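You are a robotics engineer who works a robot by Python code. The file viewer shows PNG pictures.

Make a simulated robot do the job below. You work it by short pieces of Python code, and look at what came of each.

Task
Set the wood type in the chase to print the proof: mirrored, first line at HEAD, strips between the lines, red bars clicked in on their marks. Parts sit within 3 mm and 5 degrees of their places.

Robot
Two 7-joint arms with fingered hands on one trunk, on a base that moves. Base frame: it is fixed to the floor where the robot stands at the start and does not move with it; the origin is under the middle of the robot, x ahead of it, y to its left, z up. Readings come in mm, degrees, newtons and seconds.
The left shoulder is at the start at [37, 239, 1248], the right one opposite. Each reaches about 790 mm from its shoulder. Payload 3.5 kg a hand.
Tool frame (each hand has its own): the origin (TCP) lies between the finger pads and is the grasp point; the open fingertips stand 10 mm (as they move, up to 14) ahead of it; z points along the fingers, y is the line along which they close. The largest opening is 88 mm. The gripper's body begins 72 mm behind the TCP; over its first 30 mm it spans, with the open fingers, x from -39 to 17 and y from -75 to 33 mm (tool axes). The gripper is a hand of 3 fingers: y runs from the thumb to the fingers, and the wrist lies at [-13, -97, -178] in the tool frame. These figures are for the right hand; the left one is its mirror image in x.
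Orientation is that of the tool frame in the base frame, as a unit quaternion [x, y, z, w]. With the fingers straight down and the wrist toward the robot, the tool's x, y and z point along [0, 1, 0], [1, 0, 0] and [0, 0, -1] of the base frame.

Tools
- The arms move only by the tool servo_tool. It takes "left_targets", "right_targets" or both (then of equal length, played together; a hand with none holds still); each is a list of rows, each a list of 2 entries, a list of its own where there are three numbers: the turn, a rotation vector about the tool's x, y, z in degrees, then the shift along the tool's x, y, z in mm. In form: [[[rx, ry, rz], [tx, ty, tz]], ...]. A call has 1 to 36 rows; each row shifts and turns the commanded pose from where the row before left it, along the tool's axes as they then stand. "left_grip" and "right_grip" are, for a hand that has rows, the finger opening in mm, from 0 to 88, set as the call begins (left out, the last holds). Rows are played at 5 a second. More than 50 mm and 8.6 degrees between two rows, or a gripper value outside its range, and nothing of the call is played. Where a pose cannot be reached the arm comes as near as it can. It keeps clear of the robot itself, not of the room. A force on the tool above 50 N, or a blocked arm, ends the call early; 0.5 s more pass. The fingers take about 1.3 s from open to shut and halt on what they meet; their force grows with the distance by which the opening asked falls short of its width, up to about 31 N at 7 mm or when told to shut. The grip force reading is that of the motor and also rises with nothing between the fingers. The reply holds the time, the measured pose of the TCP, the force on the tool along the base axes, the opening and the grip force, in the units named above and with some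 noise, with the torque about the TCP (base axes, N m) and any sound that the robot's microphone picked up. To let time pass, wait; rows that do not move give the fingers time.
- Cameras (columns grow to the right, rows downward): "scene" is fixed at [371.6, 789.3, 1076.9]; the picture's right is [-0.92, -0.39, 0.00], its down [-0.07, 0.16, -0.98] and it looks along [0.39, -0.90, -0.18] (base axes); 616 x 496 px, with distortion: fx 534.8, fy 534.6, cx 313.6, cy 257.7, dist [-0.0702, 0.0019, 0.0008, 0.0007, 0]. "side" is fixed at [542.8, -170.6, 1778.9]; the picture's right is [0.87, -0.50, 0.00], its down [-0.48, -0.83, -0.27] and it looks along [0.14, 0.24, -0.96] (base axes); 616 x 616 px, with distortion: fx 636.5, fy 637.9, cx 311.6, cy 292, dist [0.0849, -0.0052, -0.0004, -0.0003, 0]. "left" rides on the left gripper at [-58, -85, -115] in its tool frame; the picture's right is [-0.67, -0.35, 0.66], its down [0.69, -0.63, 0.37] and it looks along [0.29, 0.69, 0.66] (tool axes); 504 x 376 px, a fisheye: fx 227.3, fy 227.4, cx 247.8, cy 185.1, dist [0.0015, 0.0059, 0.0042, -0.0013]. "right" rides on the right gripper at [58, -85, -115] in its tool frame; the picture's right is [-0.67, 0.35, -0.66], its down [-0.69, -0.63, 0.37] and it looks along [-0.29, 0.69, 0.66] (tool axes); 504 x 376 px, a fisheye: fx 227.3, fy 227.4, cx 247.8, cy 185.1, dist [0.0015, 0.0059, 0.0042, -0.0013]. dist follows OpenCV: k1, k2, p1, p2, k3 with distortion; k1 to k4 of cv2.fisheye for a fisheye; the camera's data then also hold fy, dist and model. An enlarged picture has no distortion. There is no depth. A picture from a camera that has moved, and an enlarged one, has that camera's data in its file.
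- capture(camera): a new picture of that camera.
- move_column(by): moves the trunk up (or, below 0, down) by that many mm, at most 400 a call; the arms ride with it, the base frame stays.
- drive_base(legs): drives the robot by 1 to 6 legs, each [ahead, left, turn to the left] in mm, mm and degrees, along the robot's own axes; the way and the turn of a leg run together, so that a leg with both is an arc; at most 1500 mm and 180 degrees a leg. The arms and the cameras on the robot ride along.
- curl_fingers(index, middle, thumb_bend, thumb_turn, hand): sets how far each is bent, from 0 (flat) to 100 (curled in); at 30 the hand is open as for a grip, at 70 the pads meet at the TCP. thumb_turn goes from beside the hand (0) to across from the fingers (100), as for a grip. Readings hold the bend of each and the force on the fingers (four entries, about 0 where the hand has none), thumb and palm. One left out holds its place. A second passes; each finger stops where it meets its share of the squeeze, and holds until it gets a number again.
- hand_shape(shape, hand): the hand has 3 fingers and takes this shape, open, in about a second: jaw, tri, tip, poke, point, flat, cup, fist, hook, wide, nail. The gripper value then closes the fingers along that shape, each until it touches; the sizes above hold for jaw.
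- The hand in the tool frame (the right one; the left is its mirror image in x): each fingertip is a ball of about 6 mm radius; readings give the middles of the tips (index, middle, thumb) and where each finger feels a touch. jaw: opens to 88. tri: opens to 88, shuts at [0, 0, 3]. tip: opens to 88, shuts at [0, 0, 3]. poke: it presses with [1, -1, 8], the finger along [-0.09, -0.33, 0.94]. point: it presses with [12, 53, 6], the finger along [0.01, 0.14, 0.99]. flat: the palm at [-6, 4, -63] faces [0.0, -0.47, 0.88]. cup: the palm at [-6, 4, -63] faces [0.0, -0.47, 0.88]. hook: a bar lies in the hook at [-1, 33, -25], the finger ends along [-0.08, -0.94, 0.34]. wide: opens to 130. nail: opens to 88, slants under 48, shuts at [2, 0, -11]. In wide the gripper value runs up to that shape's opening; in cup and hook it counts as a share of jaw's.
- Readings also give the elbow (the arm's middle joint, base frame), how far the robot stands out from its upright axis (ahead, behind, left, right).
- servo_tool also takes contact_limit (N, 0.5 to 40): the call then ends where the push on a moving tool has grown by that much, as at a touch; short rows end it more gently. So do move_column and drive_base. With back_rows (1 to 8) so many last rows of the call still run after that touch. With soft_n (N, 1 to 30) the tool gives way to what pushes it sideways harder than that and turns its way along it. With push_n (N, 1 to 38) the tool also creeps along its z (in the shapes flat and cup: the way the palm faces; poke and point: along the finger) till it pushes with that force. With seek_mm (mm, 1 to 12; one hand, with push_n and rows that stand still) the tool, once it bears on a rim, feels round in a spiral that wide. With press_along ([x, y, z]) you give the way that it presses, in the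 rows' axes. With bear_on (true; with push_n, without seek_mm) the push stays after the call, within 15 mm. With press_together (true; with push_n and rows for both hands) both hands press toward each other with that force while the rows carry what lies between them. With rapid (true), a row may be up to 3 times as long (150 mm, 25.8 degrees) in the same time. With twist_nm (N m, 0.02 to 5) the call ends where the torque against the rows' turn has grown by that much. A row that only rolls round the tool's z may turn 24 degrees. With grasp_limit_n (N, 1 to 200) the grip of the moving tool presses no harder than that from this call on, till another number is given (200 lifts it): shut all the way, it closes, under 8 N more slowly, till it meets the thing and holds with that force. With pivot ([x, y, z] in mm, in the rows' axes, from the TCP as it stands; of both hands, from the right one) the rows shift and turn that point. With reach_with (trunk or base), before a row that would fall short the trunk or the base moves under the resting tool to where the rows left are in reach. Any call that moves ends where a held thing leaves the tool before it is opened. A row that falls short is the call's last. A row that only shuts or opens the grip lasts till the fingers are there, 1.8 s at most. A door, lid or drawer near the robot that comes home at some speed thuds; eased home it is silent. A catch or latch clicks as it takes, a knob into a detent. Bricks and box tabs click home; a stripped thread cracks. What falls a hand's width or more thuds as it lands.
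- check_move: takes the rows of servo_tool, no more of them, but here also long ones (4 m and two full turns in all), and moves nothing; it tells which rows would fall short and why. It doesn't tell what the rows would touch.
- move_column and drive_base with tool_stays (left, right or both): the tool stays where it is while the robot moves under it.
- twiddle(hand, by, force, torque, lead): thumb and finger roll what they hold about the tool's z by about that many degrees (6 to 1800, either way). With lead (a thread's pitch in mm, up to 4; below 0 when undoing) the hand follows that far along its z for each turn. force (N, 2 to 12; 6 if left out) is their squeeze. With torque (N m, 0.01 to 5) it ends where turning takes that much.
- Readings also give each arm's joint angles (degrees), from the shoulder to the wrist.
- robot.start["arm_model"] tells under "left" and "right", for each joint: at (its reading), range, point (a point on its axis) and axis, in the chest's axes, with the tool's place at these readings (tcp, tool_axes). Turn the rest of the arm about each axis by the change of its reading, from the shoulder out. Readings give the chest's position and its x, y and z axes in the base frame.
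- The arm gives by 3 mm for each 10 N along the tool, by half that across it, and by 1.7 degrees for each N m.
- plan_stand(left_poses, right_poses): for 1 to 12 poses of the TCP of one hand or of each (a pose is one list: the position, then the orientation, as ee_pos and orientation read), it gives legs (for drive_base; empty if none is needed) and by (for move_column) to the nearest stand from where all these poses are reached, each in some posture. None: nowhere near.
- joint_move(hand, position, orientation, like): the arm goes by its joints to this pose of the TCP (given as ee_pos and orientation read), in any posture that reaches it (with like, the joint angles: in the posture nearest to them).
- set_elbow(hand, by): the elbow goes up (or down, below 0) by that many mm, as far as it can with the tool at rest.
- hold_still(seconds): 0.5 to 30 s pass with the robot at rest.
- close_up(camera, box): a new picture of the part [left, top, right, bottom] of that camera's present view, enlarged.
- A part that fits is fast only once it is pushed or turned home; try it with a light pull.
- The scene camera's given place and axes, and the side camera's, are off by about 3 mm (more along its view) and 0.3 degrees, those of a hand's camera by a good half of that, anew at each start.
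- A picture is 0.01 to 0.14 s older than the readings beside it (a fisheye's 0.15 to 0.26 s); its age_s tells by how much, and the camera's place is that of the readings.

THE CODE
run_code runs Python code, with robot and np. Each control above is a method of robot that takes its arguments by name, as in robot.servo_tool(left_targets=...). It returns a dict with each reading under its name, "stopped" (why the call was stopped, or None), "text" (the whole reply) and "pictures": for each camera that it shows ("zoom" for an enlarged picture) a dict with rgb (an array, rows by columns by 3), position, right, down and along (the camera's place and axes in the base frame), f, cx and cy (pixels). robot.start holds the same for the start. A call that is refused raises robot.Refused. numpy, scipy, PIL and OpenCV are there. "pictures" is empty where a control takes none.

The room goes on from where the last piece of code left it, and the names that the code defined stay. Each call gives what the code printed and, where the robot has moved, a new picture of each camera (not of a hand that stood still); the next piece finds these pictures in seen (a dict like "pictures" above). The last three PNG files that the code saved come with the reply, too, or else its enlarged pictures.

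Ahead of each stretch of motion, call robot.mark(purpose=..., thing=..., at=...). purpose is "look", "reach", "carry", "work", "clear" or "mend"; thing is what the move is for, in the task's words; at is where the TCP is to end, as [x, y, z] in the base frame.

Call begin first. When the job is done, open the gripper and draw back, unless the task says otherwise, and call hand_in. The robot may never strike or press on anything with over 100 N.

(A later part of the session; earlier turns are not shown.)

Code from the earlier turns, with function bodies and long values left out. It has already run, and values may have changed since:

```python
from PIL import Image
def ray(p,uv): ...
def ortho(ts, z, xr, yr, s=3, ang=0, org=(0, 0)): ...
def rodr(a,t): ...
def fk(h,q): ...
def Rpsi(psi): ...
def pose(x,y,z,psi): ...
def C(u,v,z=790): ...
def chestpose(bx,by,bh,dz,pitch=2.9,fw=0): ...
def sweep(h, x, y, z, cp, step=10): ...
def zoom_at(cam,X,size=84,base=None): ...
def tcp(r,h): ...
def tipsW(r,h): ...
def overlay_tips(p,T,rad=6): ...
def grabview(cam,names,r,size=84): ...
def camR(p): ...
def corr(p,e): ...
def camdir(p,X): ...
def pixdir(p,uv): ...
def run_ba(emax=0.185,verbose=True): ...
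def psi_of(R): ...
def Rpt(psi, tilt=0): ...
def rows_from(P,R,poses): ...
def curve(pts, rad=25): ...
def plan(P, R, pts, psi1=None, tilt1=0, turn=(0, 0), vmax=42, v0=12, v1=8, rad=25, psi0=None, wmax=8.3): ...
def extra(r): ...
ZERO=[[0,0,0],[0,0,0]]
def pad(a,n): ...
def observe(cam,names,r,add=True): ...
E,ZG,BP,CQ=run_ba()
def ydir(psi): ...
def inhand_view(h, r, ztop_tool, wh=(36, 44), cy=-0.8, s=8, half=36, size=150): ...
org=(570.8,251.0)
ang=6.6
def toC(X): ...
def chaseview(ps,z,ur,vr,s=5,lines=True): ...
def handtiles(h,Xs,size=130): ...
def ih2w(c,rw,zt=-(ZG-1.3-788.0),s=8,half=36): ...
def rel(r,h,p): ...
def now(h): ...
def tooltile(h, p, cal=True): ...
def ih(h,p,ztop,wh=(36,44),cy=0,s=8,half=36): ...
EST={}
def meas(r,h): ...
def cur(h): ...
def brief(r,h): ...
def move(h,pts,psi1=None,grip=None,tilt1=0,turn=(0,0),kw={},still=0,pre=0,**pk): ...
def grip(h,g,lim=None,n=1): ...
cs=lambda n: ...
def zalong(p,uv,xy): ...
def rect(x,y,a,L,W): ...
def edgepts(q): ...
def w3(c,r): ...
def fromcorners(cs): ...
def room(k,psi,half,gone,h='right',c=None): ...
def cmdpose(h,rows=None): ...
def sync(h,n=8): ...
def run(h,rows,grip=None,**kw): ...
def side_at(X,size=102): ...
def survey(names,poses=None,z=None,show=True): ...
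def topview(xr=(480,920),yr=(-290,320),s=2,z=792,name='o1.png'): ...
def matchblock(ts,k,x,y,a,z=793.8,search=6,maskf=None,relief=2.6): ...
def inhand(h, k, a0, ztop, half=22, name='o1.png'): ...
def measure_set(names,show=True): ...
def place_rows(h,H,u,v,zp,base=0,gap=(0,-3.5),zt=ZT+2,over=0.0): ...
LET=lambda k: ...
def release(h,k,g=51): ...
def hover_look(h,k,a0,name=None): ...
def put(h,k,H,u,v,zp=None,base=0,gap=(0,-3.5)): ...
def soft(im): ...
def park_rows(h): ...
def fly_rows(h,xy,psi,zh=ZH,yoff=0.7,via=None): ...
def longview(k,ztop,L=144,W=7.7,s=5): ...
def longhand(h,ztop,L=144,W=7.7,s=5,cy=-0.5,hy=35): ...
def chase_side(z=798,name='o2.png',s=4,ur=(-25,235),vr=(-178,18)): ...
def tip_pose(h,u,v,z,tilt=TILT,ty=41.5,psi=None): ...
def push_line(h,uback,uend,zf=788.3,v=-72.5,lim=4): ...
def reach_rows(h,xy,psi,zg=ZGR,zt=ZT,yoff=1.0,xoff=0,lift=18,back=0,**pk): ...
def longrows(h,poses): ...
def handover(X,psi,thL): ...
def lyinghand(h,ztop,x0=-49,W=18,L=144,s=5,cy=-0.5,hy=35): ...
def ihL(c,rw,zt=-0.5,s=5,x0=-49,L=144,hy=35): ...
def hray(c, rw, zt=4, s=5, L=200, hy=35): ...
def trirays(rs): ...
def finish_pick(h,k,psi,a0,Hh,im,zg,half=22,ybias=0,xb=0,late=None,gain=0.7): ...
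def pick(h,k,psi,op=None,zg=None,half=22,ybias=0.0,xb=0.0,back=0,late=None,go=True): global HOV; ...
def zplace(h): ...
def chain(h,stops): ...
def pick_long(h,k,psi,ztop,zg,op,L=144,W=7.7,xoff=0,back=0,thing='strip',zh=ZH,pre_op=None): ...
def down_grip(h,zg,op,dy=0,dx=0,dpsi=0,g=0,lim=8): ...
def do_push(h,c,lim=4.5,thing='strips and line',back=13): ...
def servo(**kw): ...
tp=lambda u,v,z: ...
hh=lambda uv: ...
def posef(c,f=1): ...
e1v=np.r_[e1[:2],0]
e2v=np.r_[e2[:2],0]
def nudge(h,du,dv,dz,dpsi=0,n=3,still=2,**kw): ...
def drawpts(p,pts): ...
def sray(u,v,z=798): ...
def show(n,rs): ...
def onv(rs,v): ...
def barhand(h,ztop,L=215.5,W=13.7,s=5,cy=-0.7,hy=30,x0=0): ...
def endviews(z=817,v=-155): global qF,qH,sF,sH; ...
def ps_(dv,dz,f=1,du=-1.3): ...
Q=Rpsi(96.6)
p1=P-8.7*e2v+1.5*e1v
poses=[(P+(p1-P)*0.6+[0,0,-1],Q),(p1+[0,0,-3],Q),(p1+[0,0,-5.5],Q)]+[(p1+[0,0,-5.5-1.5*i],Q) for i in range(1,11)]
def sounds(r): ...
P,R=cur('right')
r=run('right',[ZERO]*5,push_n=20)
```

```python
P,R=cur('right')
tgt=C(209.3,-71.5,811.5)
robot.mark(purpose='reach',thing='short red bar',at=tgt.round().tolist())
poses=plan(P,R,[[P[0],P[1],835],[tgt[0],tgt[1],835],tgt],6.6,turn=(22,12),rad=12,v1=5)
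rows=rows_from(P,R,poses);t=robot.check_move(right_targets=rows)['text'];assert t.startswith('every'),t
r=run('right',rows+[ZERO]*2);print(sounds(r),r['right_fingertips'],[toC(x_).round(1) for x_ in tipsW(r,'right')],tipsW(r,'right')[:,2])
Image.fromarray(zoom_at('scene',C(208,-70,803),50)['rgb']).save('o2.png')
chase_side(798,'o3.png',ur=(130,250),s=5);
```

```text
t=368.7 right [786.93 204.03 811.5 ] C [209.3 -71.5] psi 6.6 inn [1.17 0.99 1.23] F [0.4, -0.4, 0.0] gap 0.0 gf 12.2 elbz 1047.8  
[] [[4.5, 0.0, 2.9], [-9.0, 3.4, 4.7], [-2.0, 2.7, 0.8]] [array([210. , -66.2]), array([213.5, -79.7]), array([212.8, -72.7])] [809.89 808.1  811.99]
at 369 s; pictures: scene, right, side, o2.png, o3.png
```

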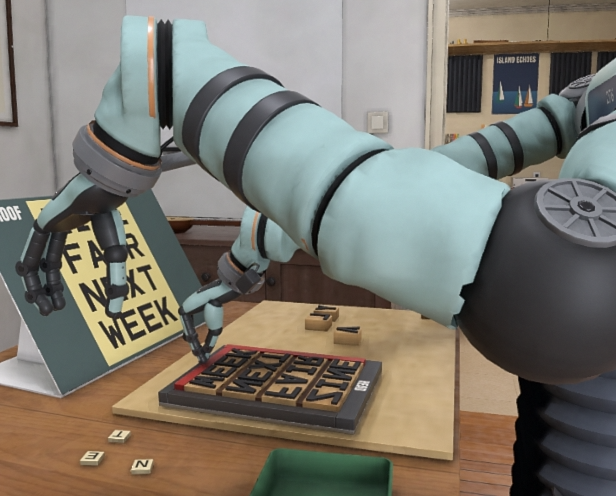

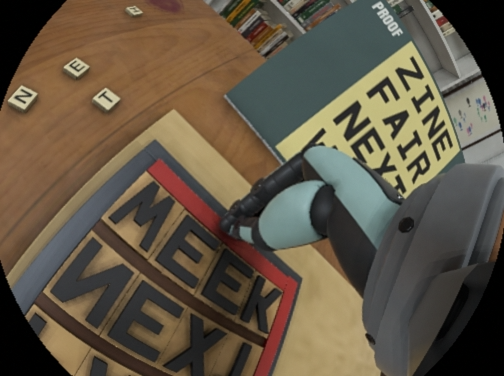

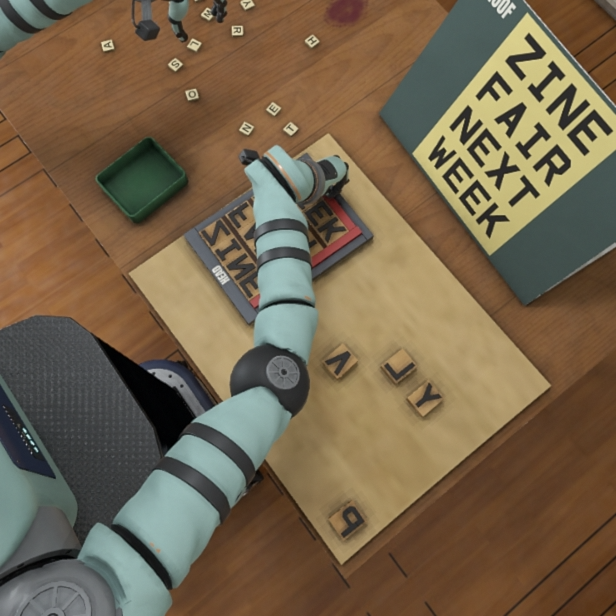

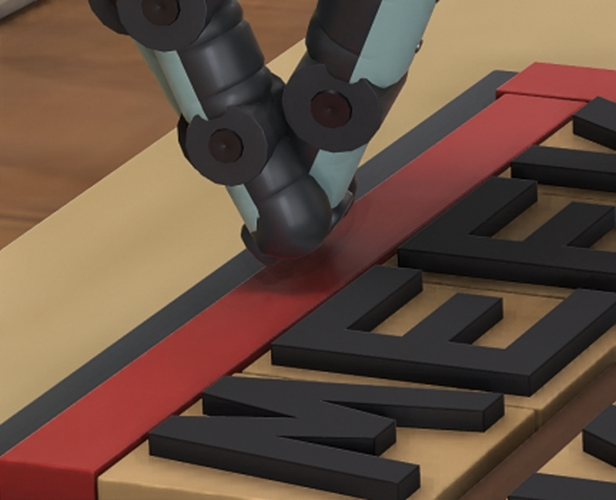

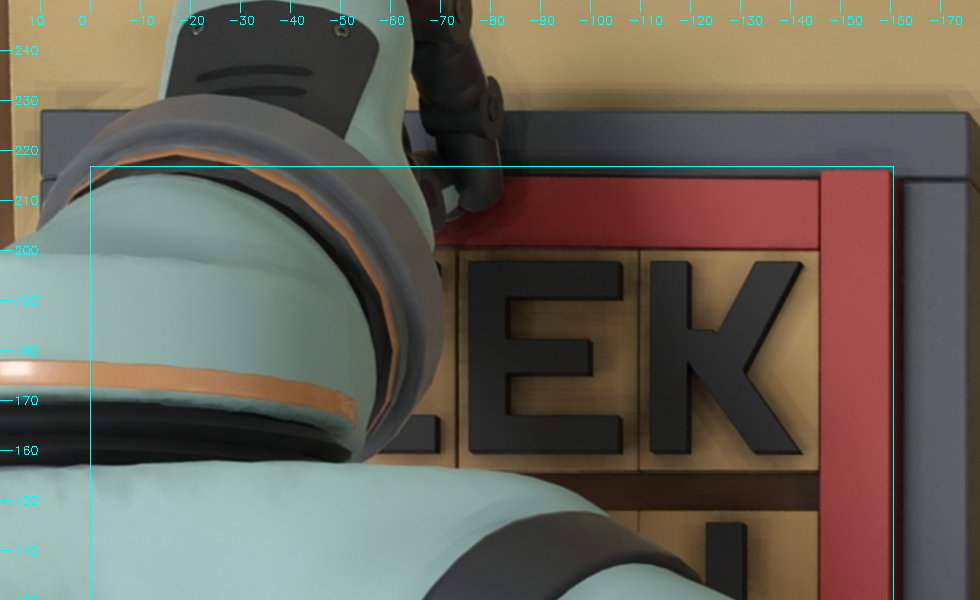

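```python
P,R=cur('right')
robot.mark(purpose='work',thing='short red bar',at=(P-2*e1v+[0,0,-3]).round().tolist())
r=run('right',rows_from(P,R,[(P-2*e1v+[0,0,-1],R)]))
r=run('right',[ZERO]*5,push_n=20)
print(sounds(r),r['right_finger forces'],r['right_fingertips'],EST['right']['Pm'],r.get('right_mean force'))
Image.fromarray(zoom_at('scene',C(208,-70,803),50)['rgb']).save('o2.png')
chase_side(798,'o3.png',ur=(130,250),s=5);
```

```text
t=369.8 right [784.95 203.8  810.5 ] C [207.3 -71.5] psi 6.6 inn [0.47 0.34 0.11] F [1.2, 0.4, -0.1] gap 0.0 gf 11.3 elbz 1047.1  
sync right [-0.66  0.16 -8.54] [0.25 0.02 0.2 ] rms 0.26
t=371.3 right [785.51 203.85 800.12] C [207.86 -71.51] psi 6.6 inn [ 0.66 -0.16  8.54] F [4.8, -1.6, 20.4] gap 0.0 gf 12.4 elbz 1050.9  ['heard: snap']
['heard: snap'] [0.0, 32.0, 0.0, 0.0, 0.0, 0.1] [[4.3, -1.5, 2.2], [-10.4, 2.2, 2.6], [-3.4, 1.6, 1.6]] [786.17 203.69 808.66] [4.06, 0.84, 14.72]
at 371 s; pictures: scene, right, side, o2.png, o3.png
```

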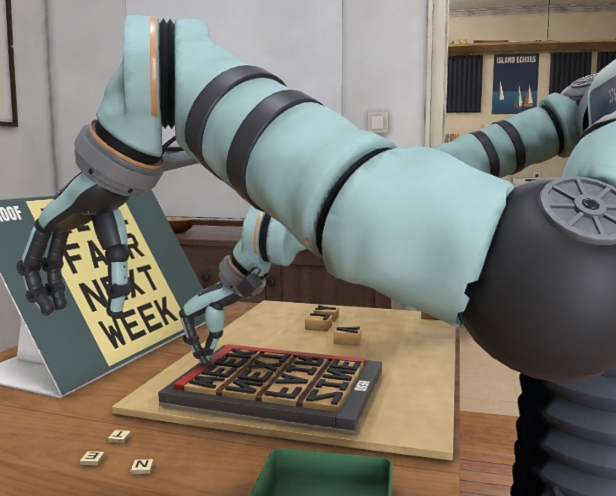

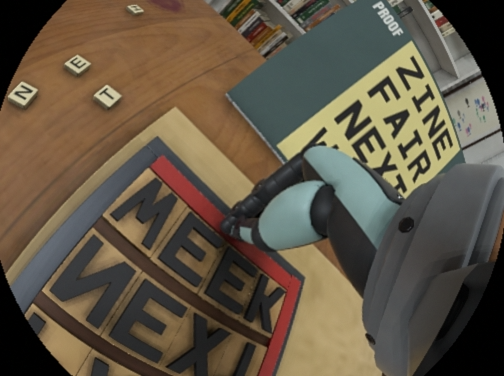

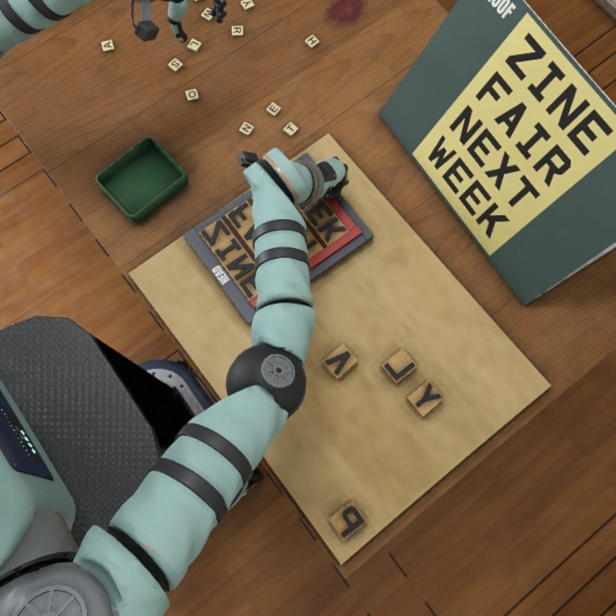

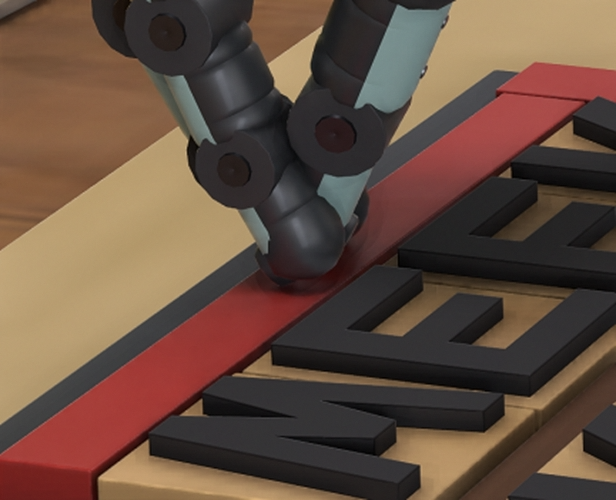

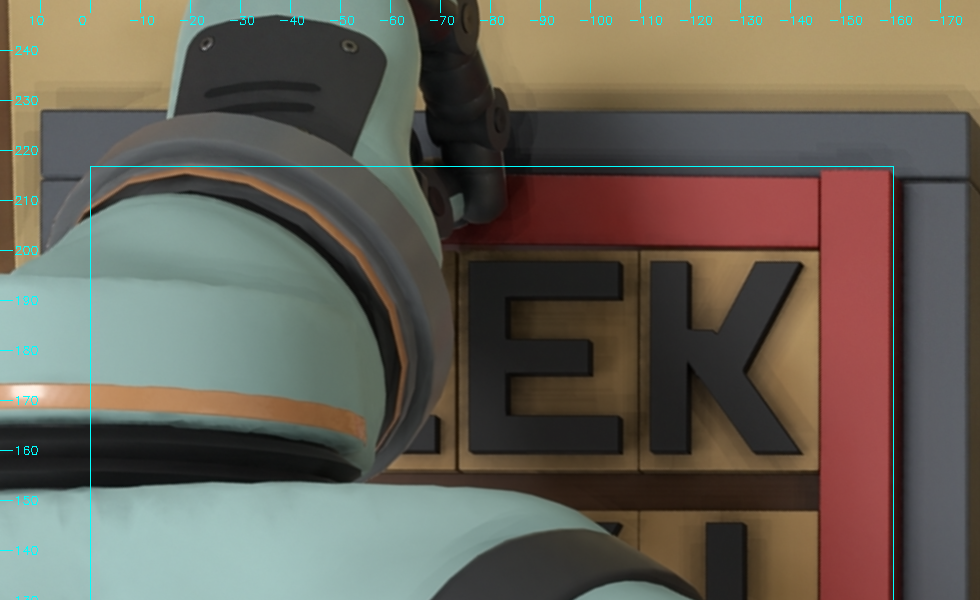

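```python
P,R=cur('right');pk=np.array([740,-200,940.])
robot.mark(purpose='clear',thing='short red bar',at=pk.tolist())
poses=plan(P,R,[[P[0],P[1],880],pk],20,turn=(40,0),rad=35)
rows=rows_from(P,R,poses);t=robot.check_move(right_targets=rows)['text'];assert t.startswith('every'),t
r=run('right',rows[:2]);r=run('right',rows[2:]+[ZERO]*2,grip=80,grasp_limit_n=200);print(sounds(r))
lines=[['Z','I1','N1','E4'],['F','A','I2','R'],['N2','E1','X','T'],['W','E3','E2','K']]
for l_ in lines:measure_set(l_)
survey(['V','L','Y','P'])
ps=chase_side(798,'o1.png',ur=(-25,240),vr=(-185,20),s=4)
im=ortho(ps,799.5,(-25,240),(-185,20),3,ang,org)
pf=zoom_at('scene',C(108,-80,795),240)
Image.fromarray(np.ascontiguousarray(im[::-1])).save('o2.png')
Image.fromarray(pf['rgb']).save('o3.png')
```

```text
t=372.3 right [785.47 203.51 851.5 ] C [207.79 -71.85] psi 7.0 inn [-1.56  0.42 -0.27] F [-0.6, 0.1, -0.5] gap 0.0 gf 12.1 elbz 1062.8  ['heard: pop']
t=376.1 right [ 740. -200.  940.] C [ 116.24 -467.46] psi 20.0 inn [-0.1  -2.51 -0.06] F [-0.3, -0.4, 0.4] gap 81.5 gf 0.0 elbz 1146.4  
[]
  in chase Z:[22.2, -18.8, 0.0]/0.12 I1:[22.1, -54.9, -0.2]/0.06 N1:[22.0, -91.0, -0.1]/0.14 E4:[22.0, -126.9, -0.1]/0.12
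  in chase F:[74.1, -18.8, -0.7]/0.09 A:[74.2, -55.2, -0.0]/0.09 I2:[74.1, -91.2, -0.1]/0.06 R:[74.0, -126.8, -0.0]/0.08
  in chase N2:[126.3, -19.2, -0.1]/0.16 E1:[126.2, -55.2, -0.1]/0.13 X:[126.1, -91.4, -0.2]/0.07 T:[126.1, -127.4, -0.3]/0.09
  in chase W:[179.2, -18.5, 0.1]/0.18 E3:[178.4, -54.7, -0.2]/0.13 E2:[178.3, -91.3, -0.1]/0.13 K:[178.2, -127.4, -0.2]/0.14
  survey V:[0.0, 0.2, -0.2]/0.09 L:[-0.1, 0.0, 0.1]/0.10 Y:[-0.1, -0.0, 0.1]/0.09 P:[-0.1, 0.2, 0.1]/0.09
at 376 s; pictures: scene, right, side, o1.png, o2.png, o3.png
```

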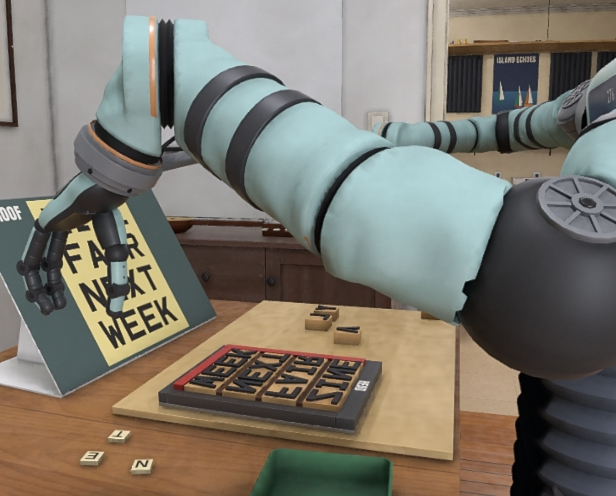

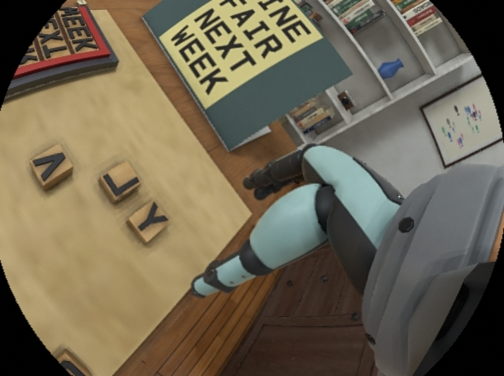

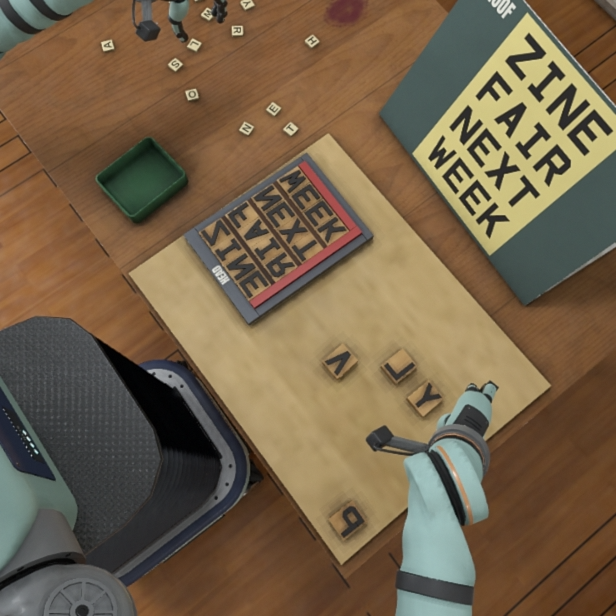

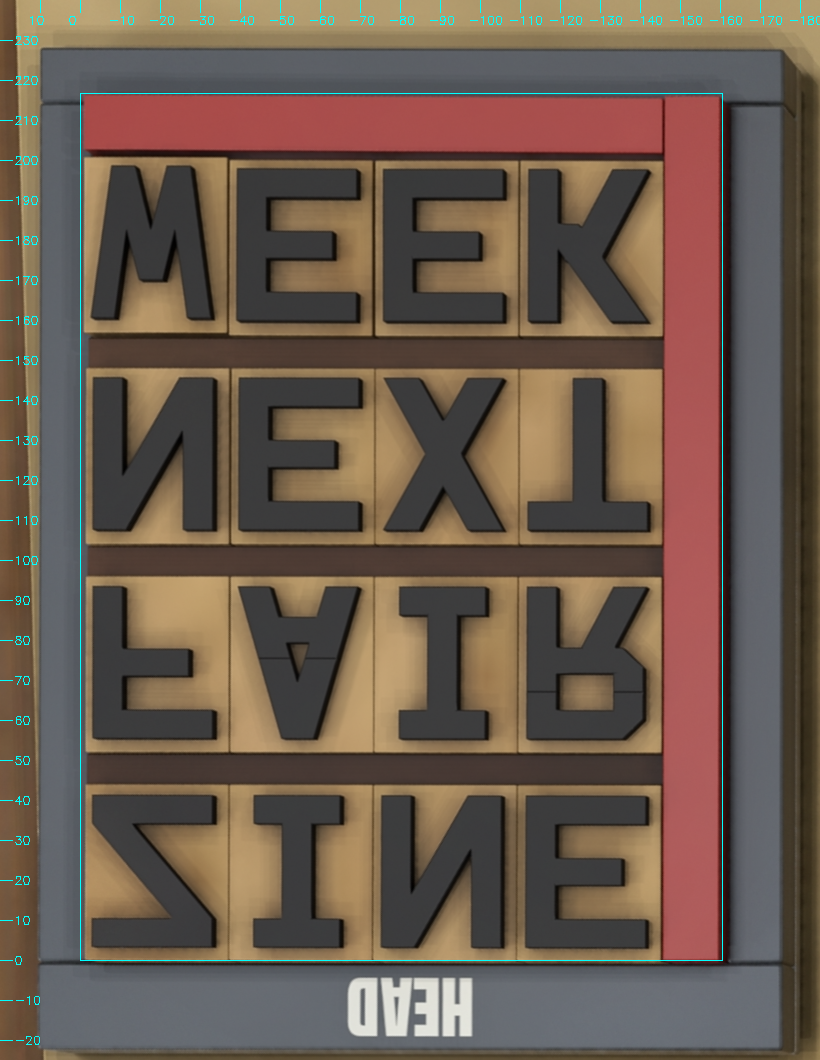

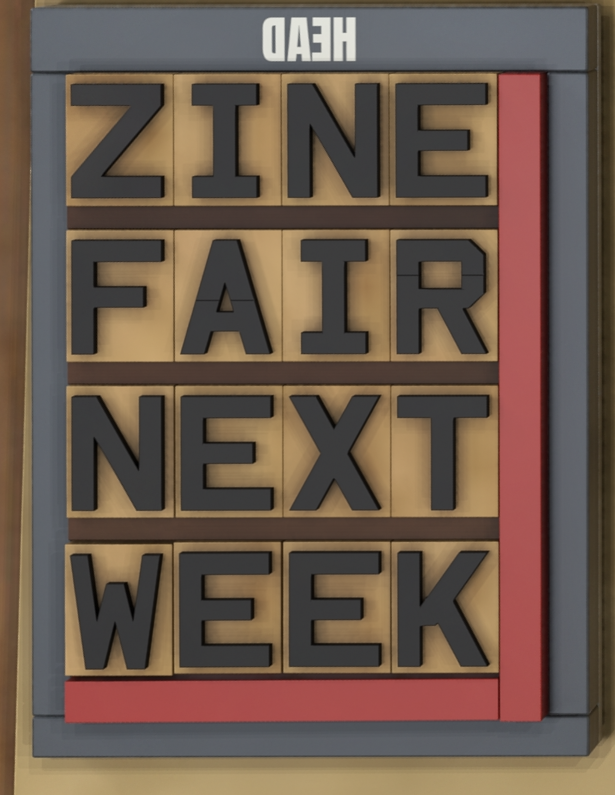

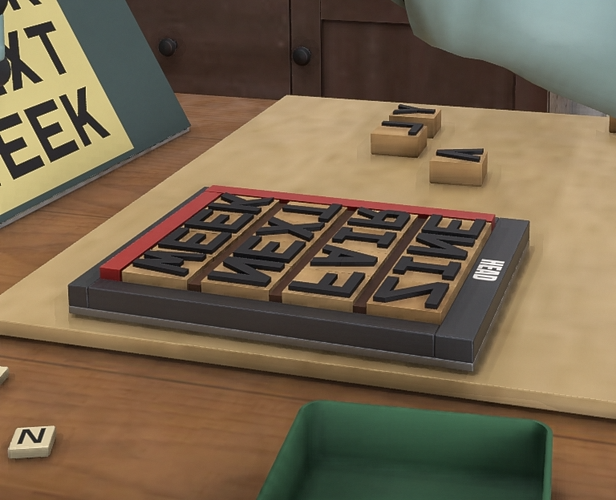

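```python
endviews(803,-153)
Image.fromarray(np.hstack([zoom_at('scene',C(205,-5,796),36)['rgb'],zoom_at('scene',C(208,-70,803),50)['rgb']])).save('o2.png')
P,R=cur('right')
print(chain('right',[(C(209,-73,850),96.6),(C(209,-73,800),96.6)]))
```

```text
right hand would fall short: row 1, 2 (row 1: the arm is stretched; short by 19.0 mm and 3.0 degrees; the last pose is in reach with the trunk moved by -150.0 mm; with reach_with the robot looks for a place from which the rows are in reach)
at 376 s; pictures: scene, side, o1.png, o2.png
```

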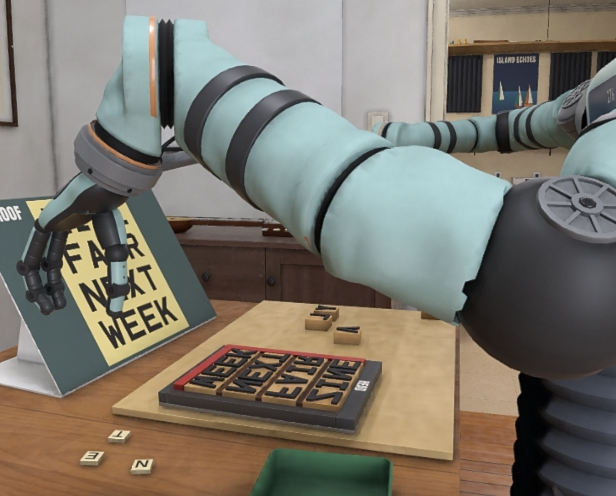

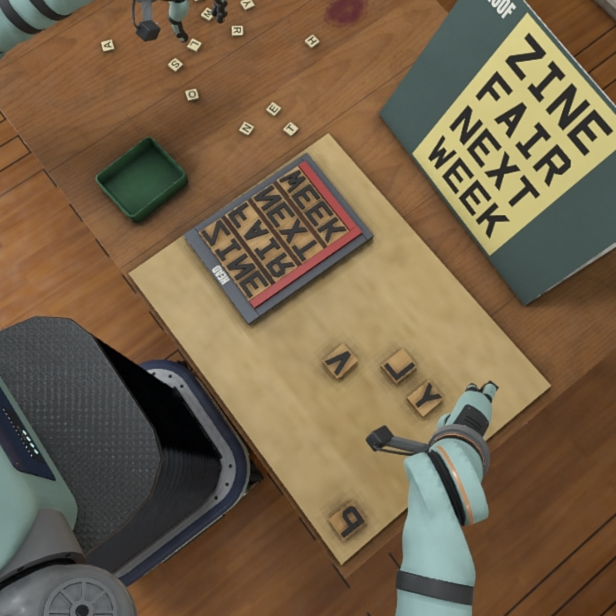

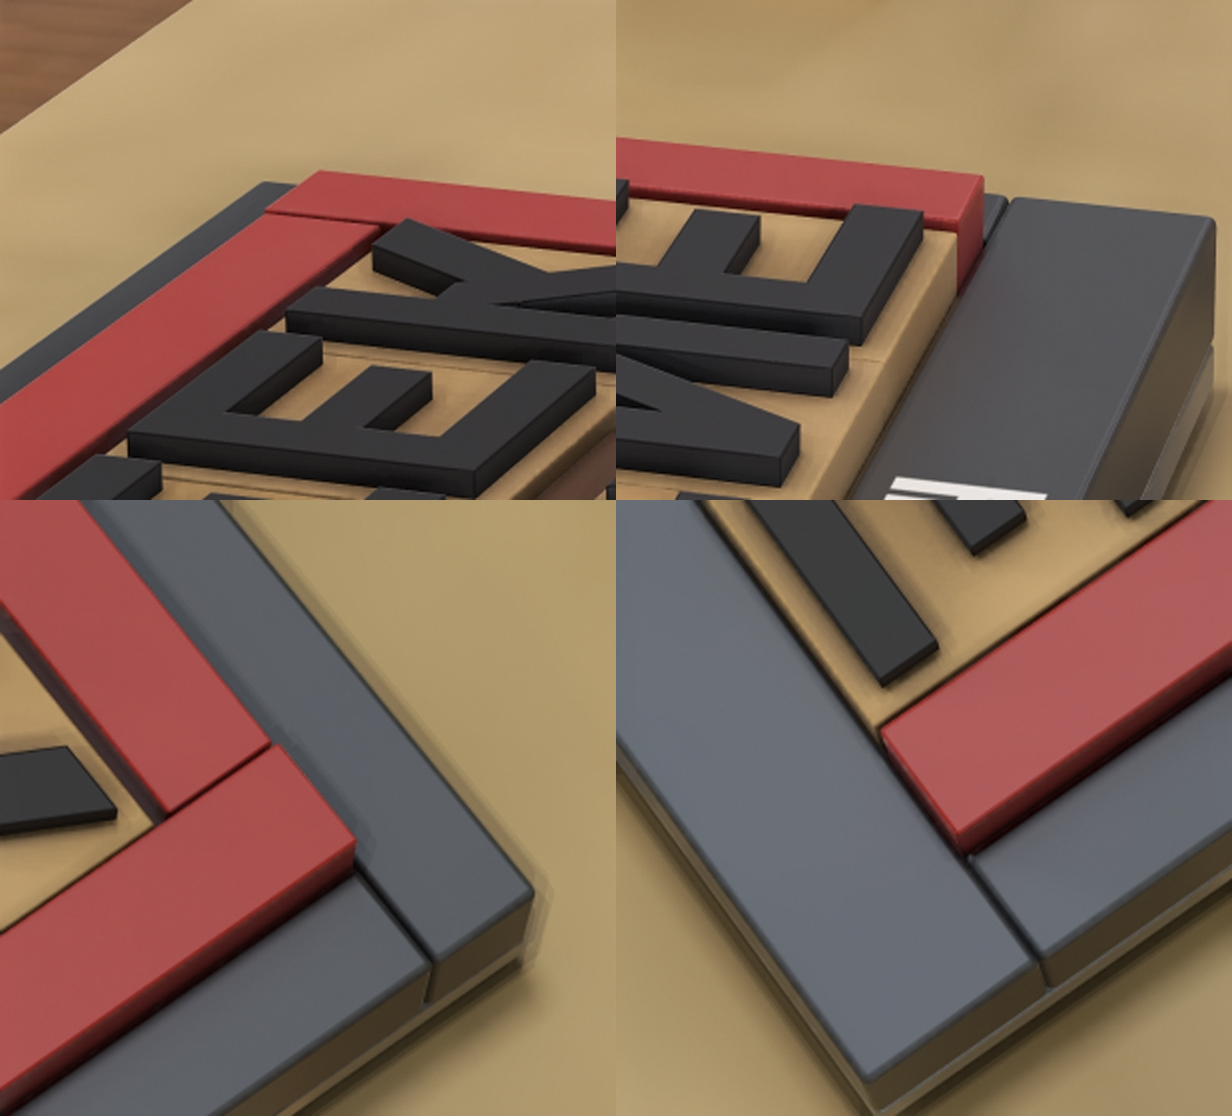

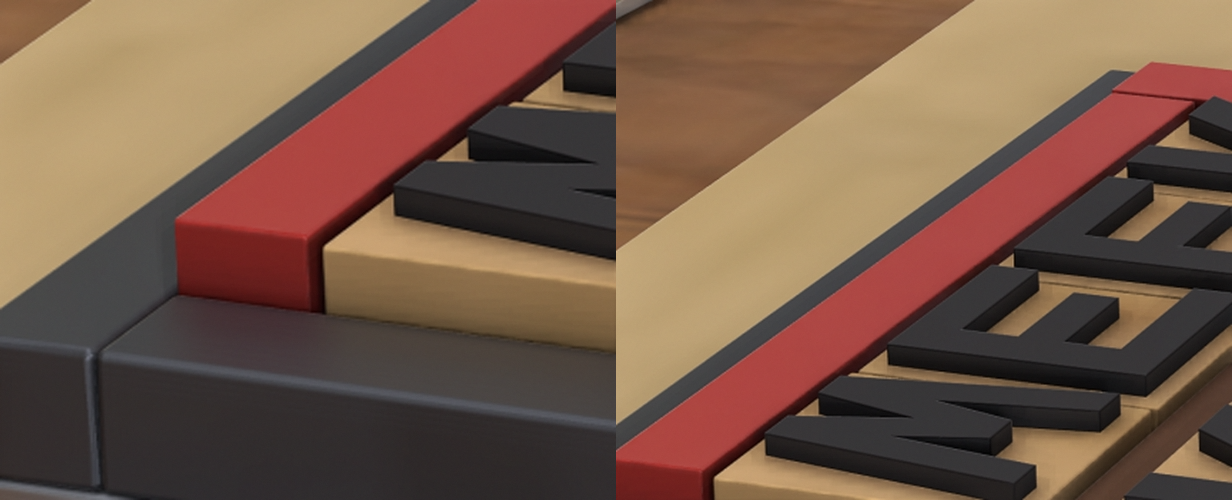

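```python
tgt=C(210.8,-74,811)
robot.mark(purpose='mend',thing='short red bar',at=tgt.round().tolist())
r=robot.hand_shape(shape='poke',hand='right');print(r['right_fingertips'],r['right_bend'])
P,R=cur('right')
poses=plan(P,R,[[tgt[0],tgt[1],860],tgt],6.6,turn=(0,25),rad=30,v1=4)
rows=rows_from(P,R,poses);t=robot.check_move(right_targets=rows)['text'];assert t.startswith('every'),t
r=run('right',rows+[ZERO]*2,contact_limit=None) if False else run('right',rows+[ZERO]*2)
print(sounds(r),r['right_shape'],r['right_fingertips'],[toC(x_).round(1) for x_ in tipsW(r,'right')],tipsW(r,'right')[:,2])
Image.fromarray(np.hstack([zoom_at('scene',C(208,-70,803),50)['rgb'],zoom_at('scene',C(208,-70,830),130)['rgb']])).save('o2.png')
chase_side(798,'o3.png',ur=(130,250),s=5);
```

```text
[[0.7, 3.0, 3.5], [-7.4, -2.9, -33.9], [9.9, 1.5, -30.9]] [70.0, 89.0, 100.0, 92.0]
t=381.6 right [788.71 201.72 811.  ] C [210.8 -74. ] psi 6.6 inn [-2.62  0.61  0.12] F [-0.1, -0.3, 0.6] gap 0.0 gf 0.0 elbz 1046.6  
[] poke [[1.7, -0.4, 2.5], [-8.4, -3.7, -38.5], [5.5, -2.2, -33.6]] [array([207.1, -71.5]), array([204. , -81.7]), array([205.5, -67.8])] [808.1  849.1  844.22]
at 382 s; pictures: scene, right, side, o2.png, o3.png
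```

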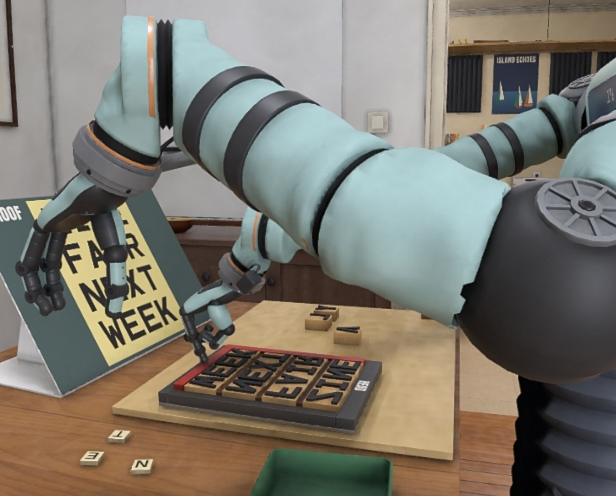

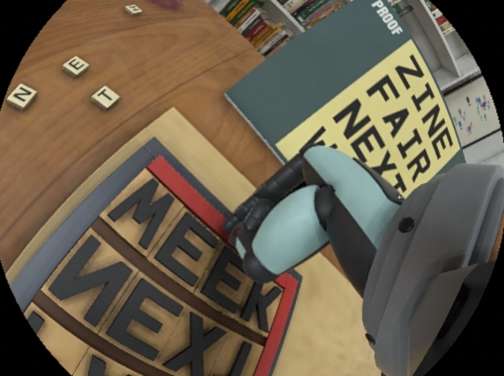

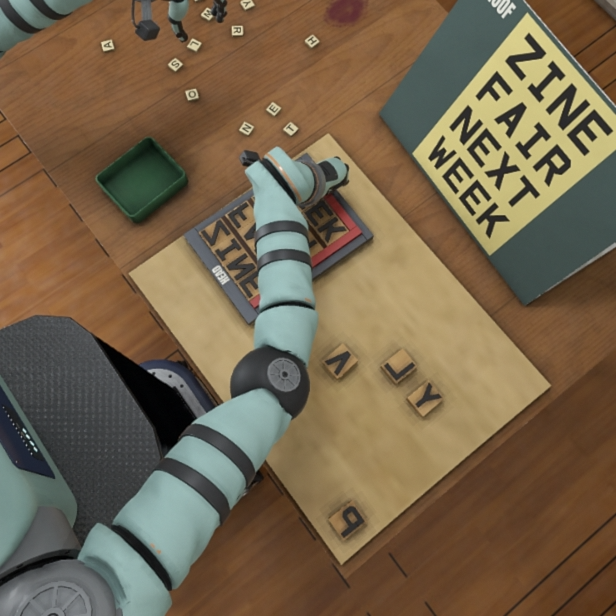

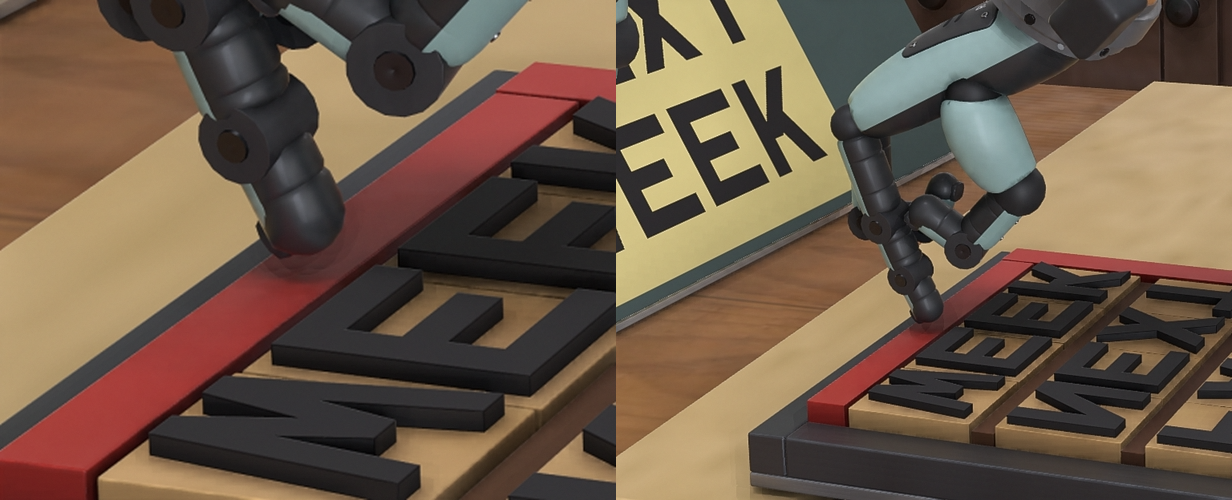

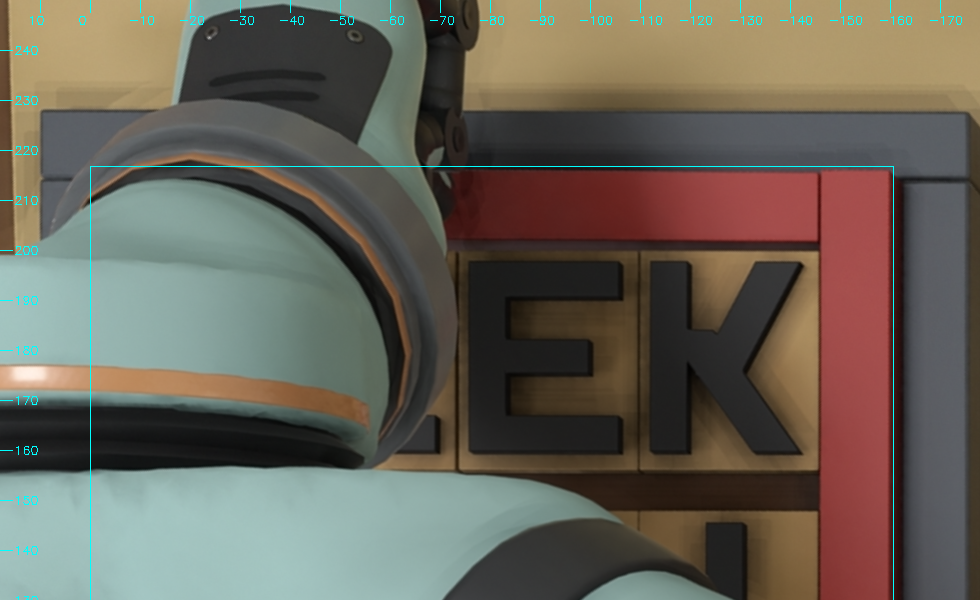

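```python
qa=corr(zoom_at('scene',C(208,-70,803),50),E['scene']);show('tip',[ray(qa,(305,218)),sray(210,-66.5)])
P,R=cur('right')
robot.mark(purpose='mend',thing='short red bar',at=(P+1.3*e1v+[0,0,-5]).round().tolist())
r=run('right',rows_from(P,R,[(P+1.3*e1v+[0,0,-2.5],R)]))
r=run('right',[[[0,0,0],[0,0.3,0]]]*3+[ZERO]*3,push_n=17,press_along=[0,0,1])
print(sounds(r),r['right_finger forces'],r['right_fingertips'],EST['right']['Pm'],r.get('right_mean force'))
Image.fromarray(np.hstack([zoom_at('scene',C(205,-5,796),36)['rgb'],zoom_at('scene',C(208,-70,803),50)['rgb']])).save('o2.png')
chase_side(798,'o3.png',ur=(130,250),s=5);
```

```text
tip [207.5 -69.7] 807.4 [0.27, 0.27]
t=382.0 right [790.   201.87 808.5 ] C [212.1 -74. ] psi 6.6 inn [-1.81  0.22  0.92] F [0.9, -0.3, 1.2] gap 0.0 gf 0.1 elbz 1044.8  
sync right [-0.12  0.8  -7.45] [ 0.1  -0.1   0.05] rms 0.26
t=383.7 right [789.82 202.04 801.03] C [211.94 -73.81] psi 6.6 inn [ 0.12 -0.8   7.45] F [1.2, -2.8, 15.7] gap 0.0 gf 0.0 elbz 1044.9  ['heard: snap']
['heard: snap'] [15.6, 0.1, 0.0, 0.0, 0.1, 0.0] [[1.8, -1.7, 1.6], [-8.4, -3.7, -38.5], [5.5, -2.2, -33.6]] [789.94 201.24 808.47] [3.09, -2.75, 16.83]
at 384 s; pictures: scene, right, side, o2.png, o3.png
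```

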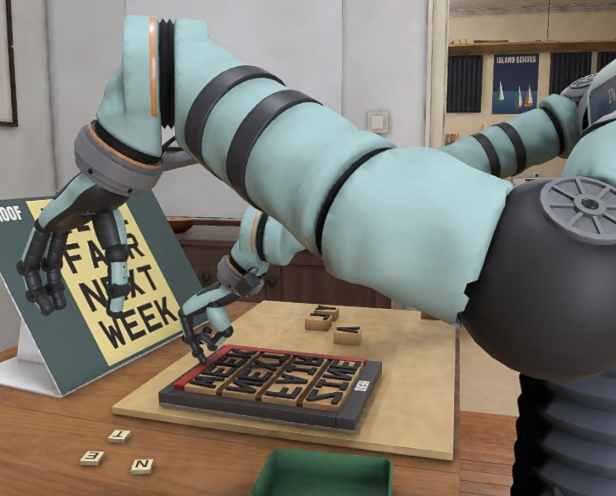

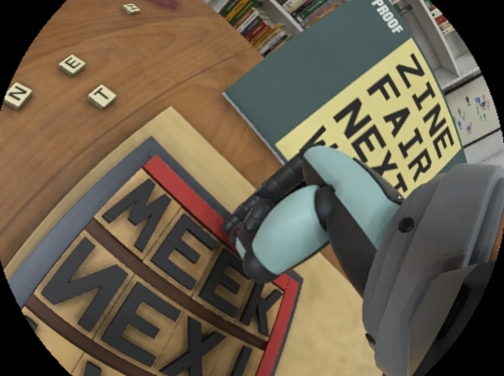

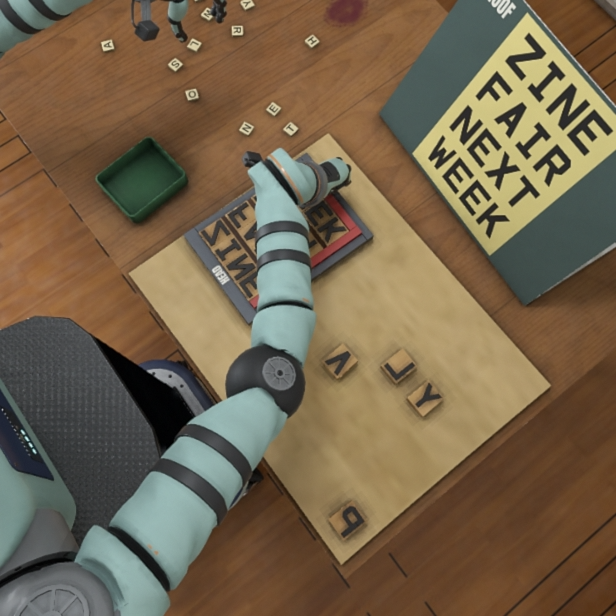

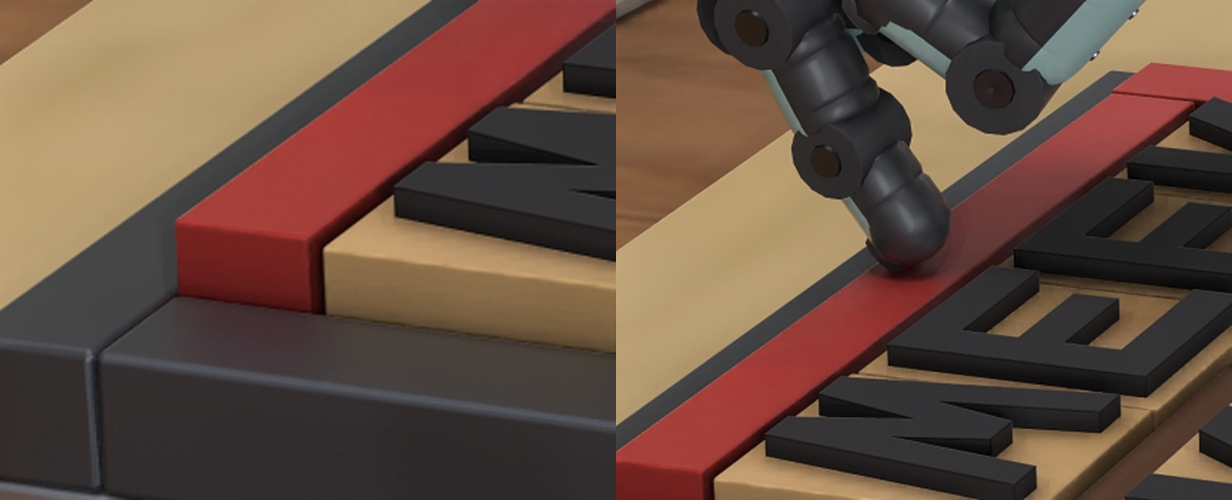

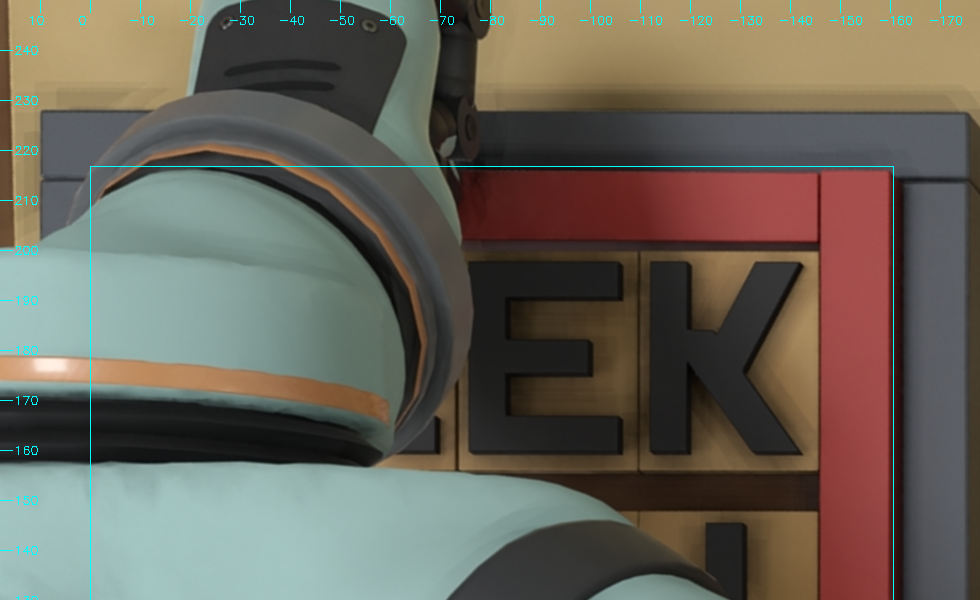

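```python
P,R=cur('right')
robot.mark(purpose='clear',thing='short red bar',at=(P+[0,0,14]).round().tolist())
zs_=np.cumsum([1.0,1.2,1.2,1.2,1.0,1.0,1.0,1.2,2,3])
r=run('right',rows_from(P,R,[(P+[0,0,z_],R) for z_ in zs_])+[ZERO]*2)
print(sounds(r),r['right_finger forces'],r.get('right_mean force'))
Image.fromarray(np.hstack([zoom_at('scene',C(205,-5,796),36)['rgb'],zoom_at('scene',C(208,-70,803),50)['rgb']])).save('o2.png')
chase_side(798,'o3.png',ur=(130,250),s=5);
```

```text
t=386.6 right [789.82 202.04 814.83] C [211.94 -73.81] psi 6.6 inn [-0.27 -0.29  1.25] F [0.4, 0.6, -0.6] gap 0.0 gf 0.0 elbz 1049.0  ['heard: pop']
['heard: pop'] [0.0, 0.0, 0.0, 0.0, 0.1, 0.1] [-0.06, 0.09, -0.07]
at 387 s; pictures: scene, right, side, o2.png, o3.png
```

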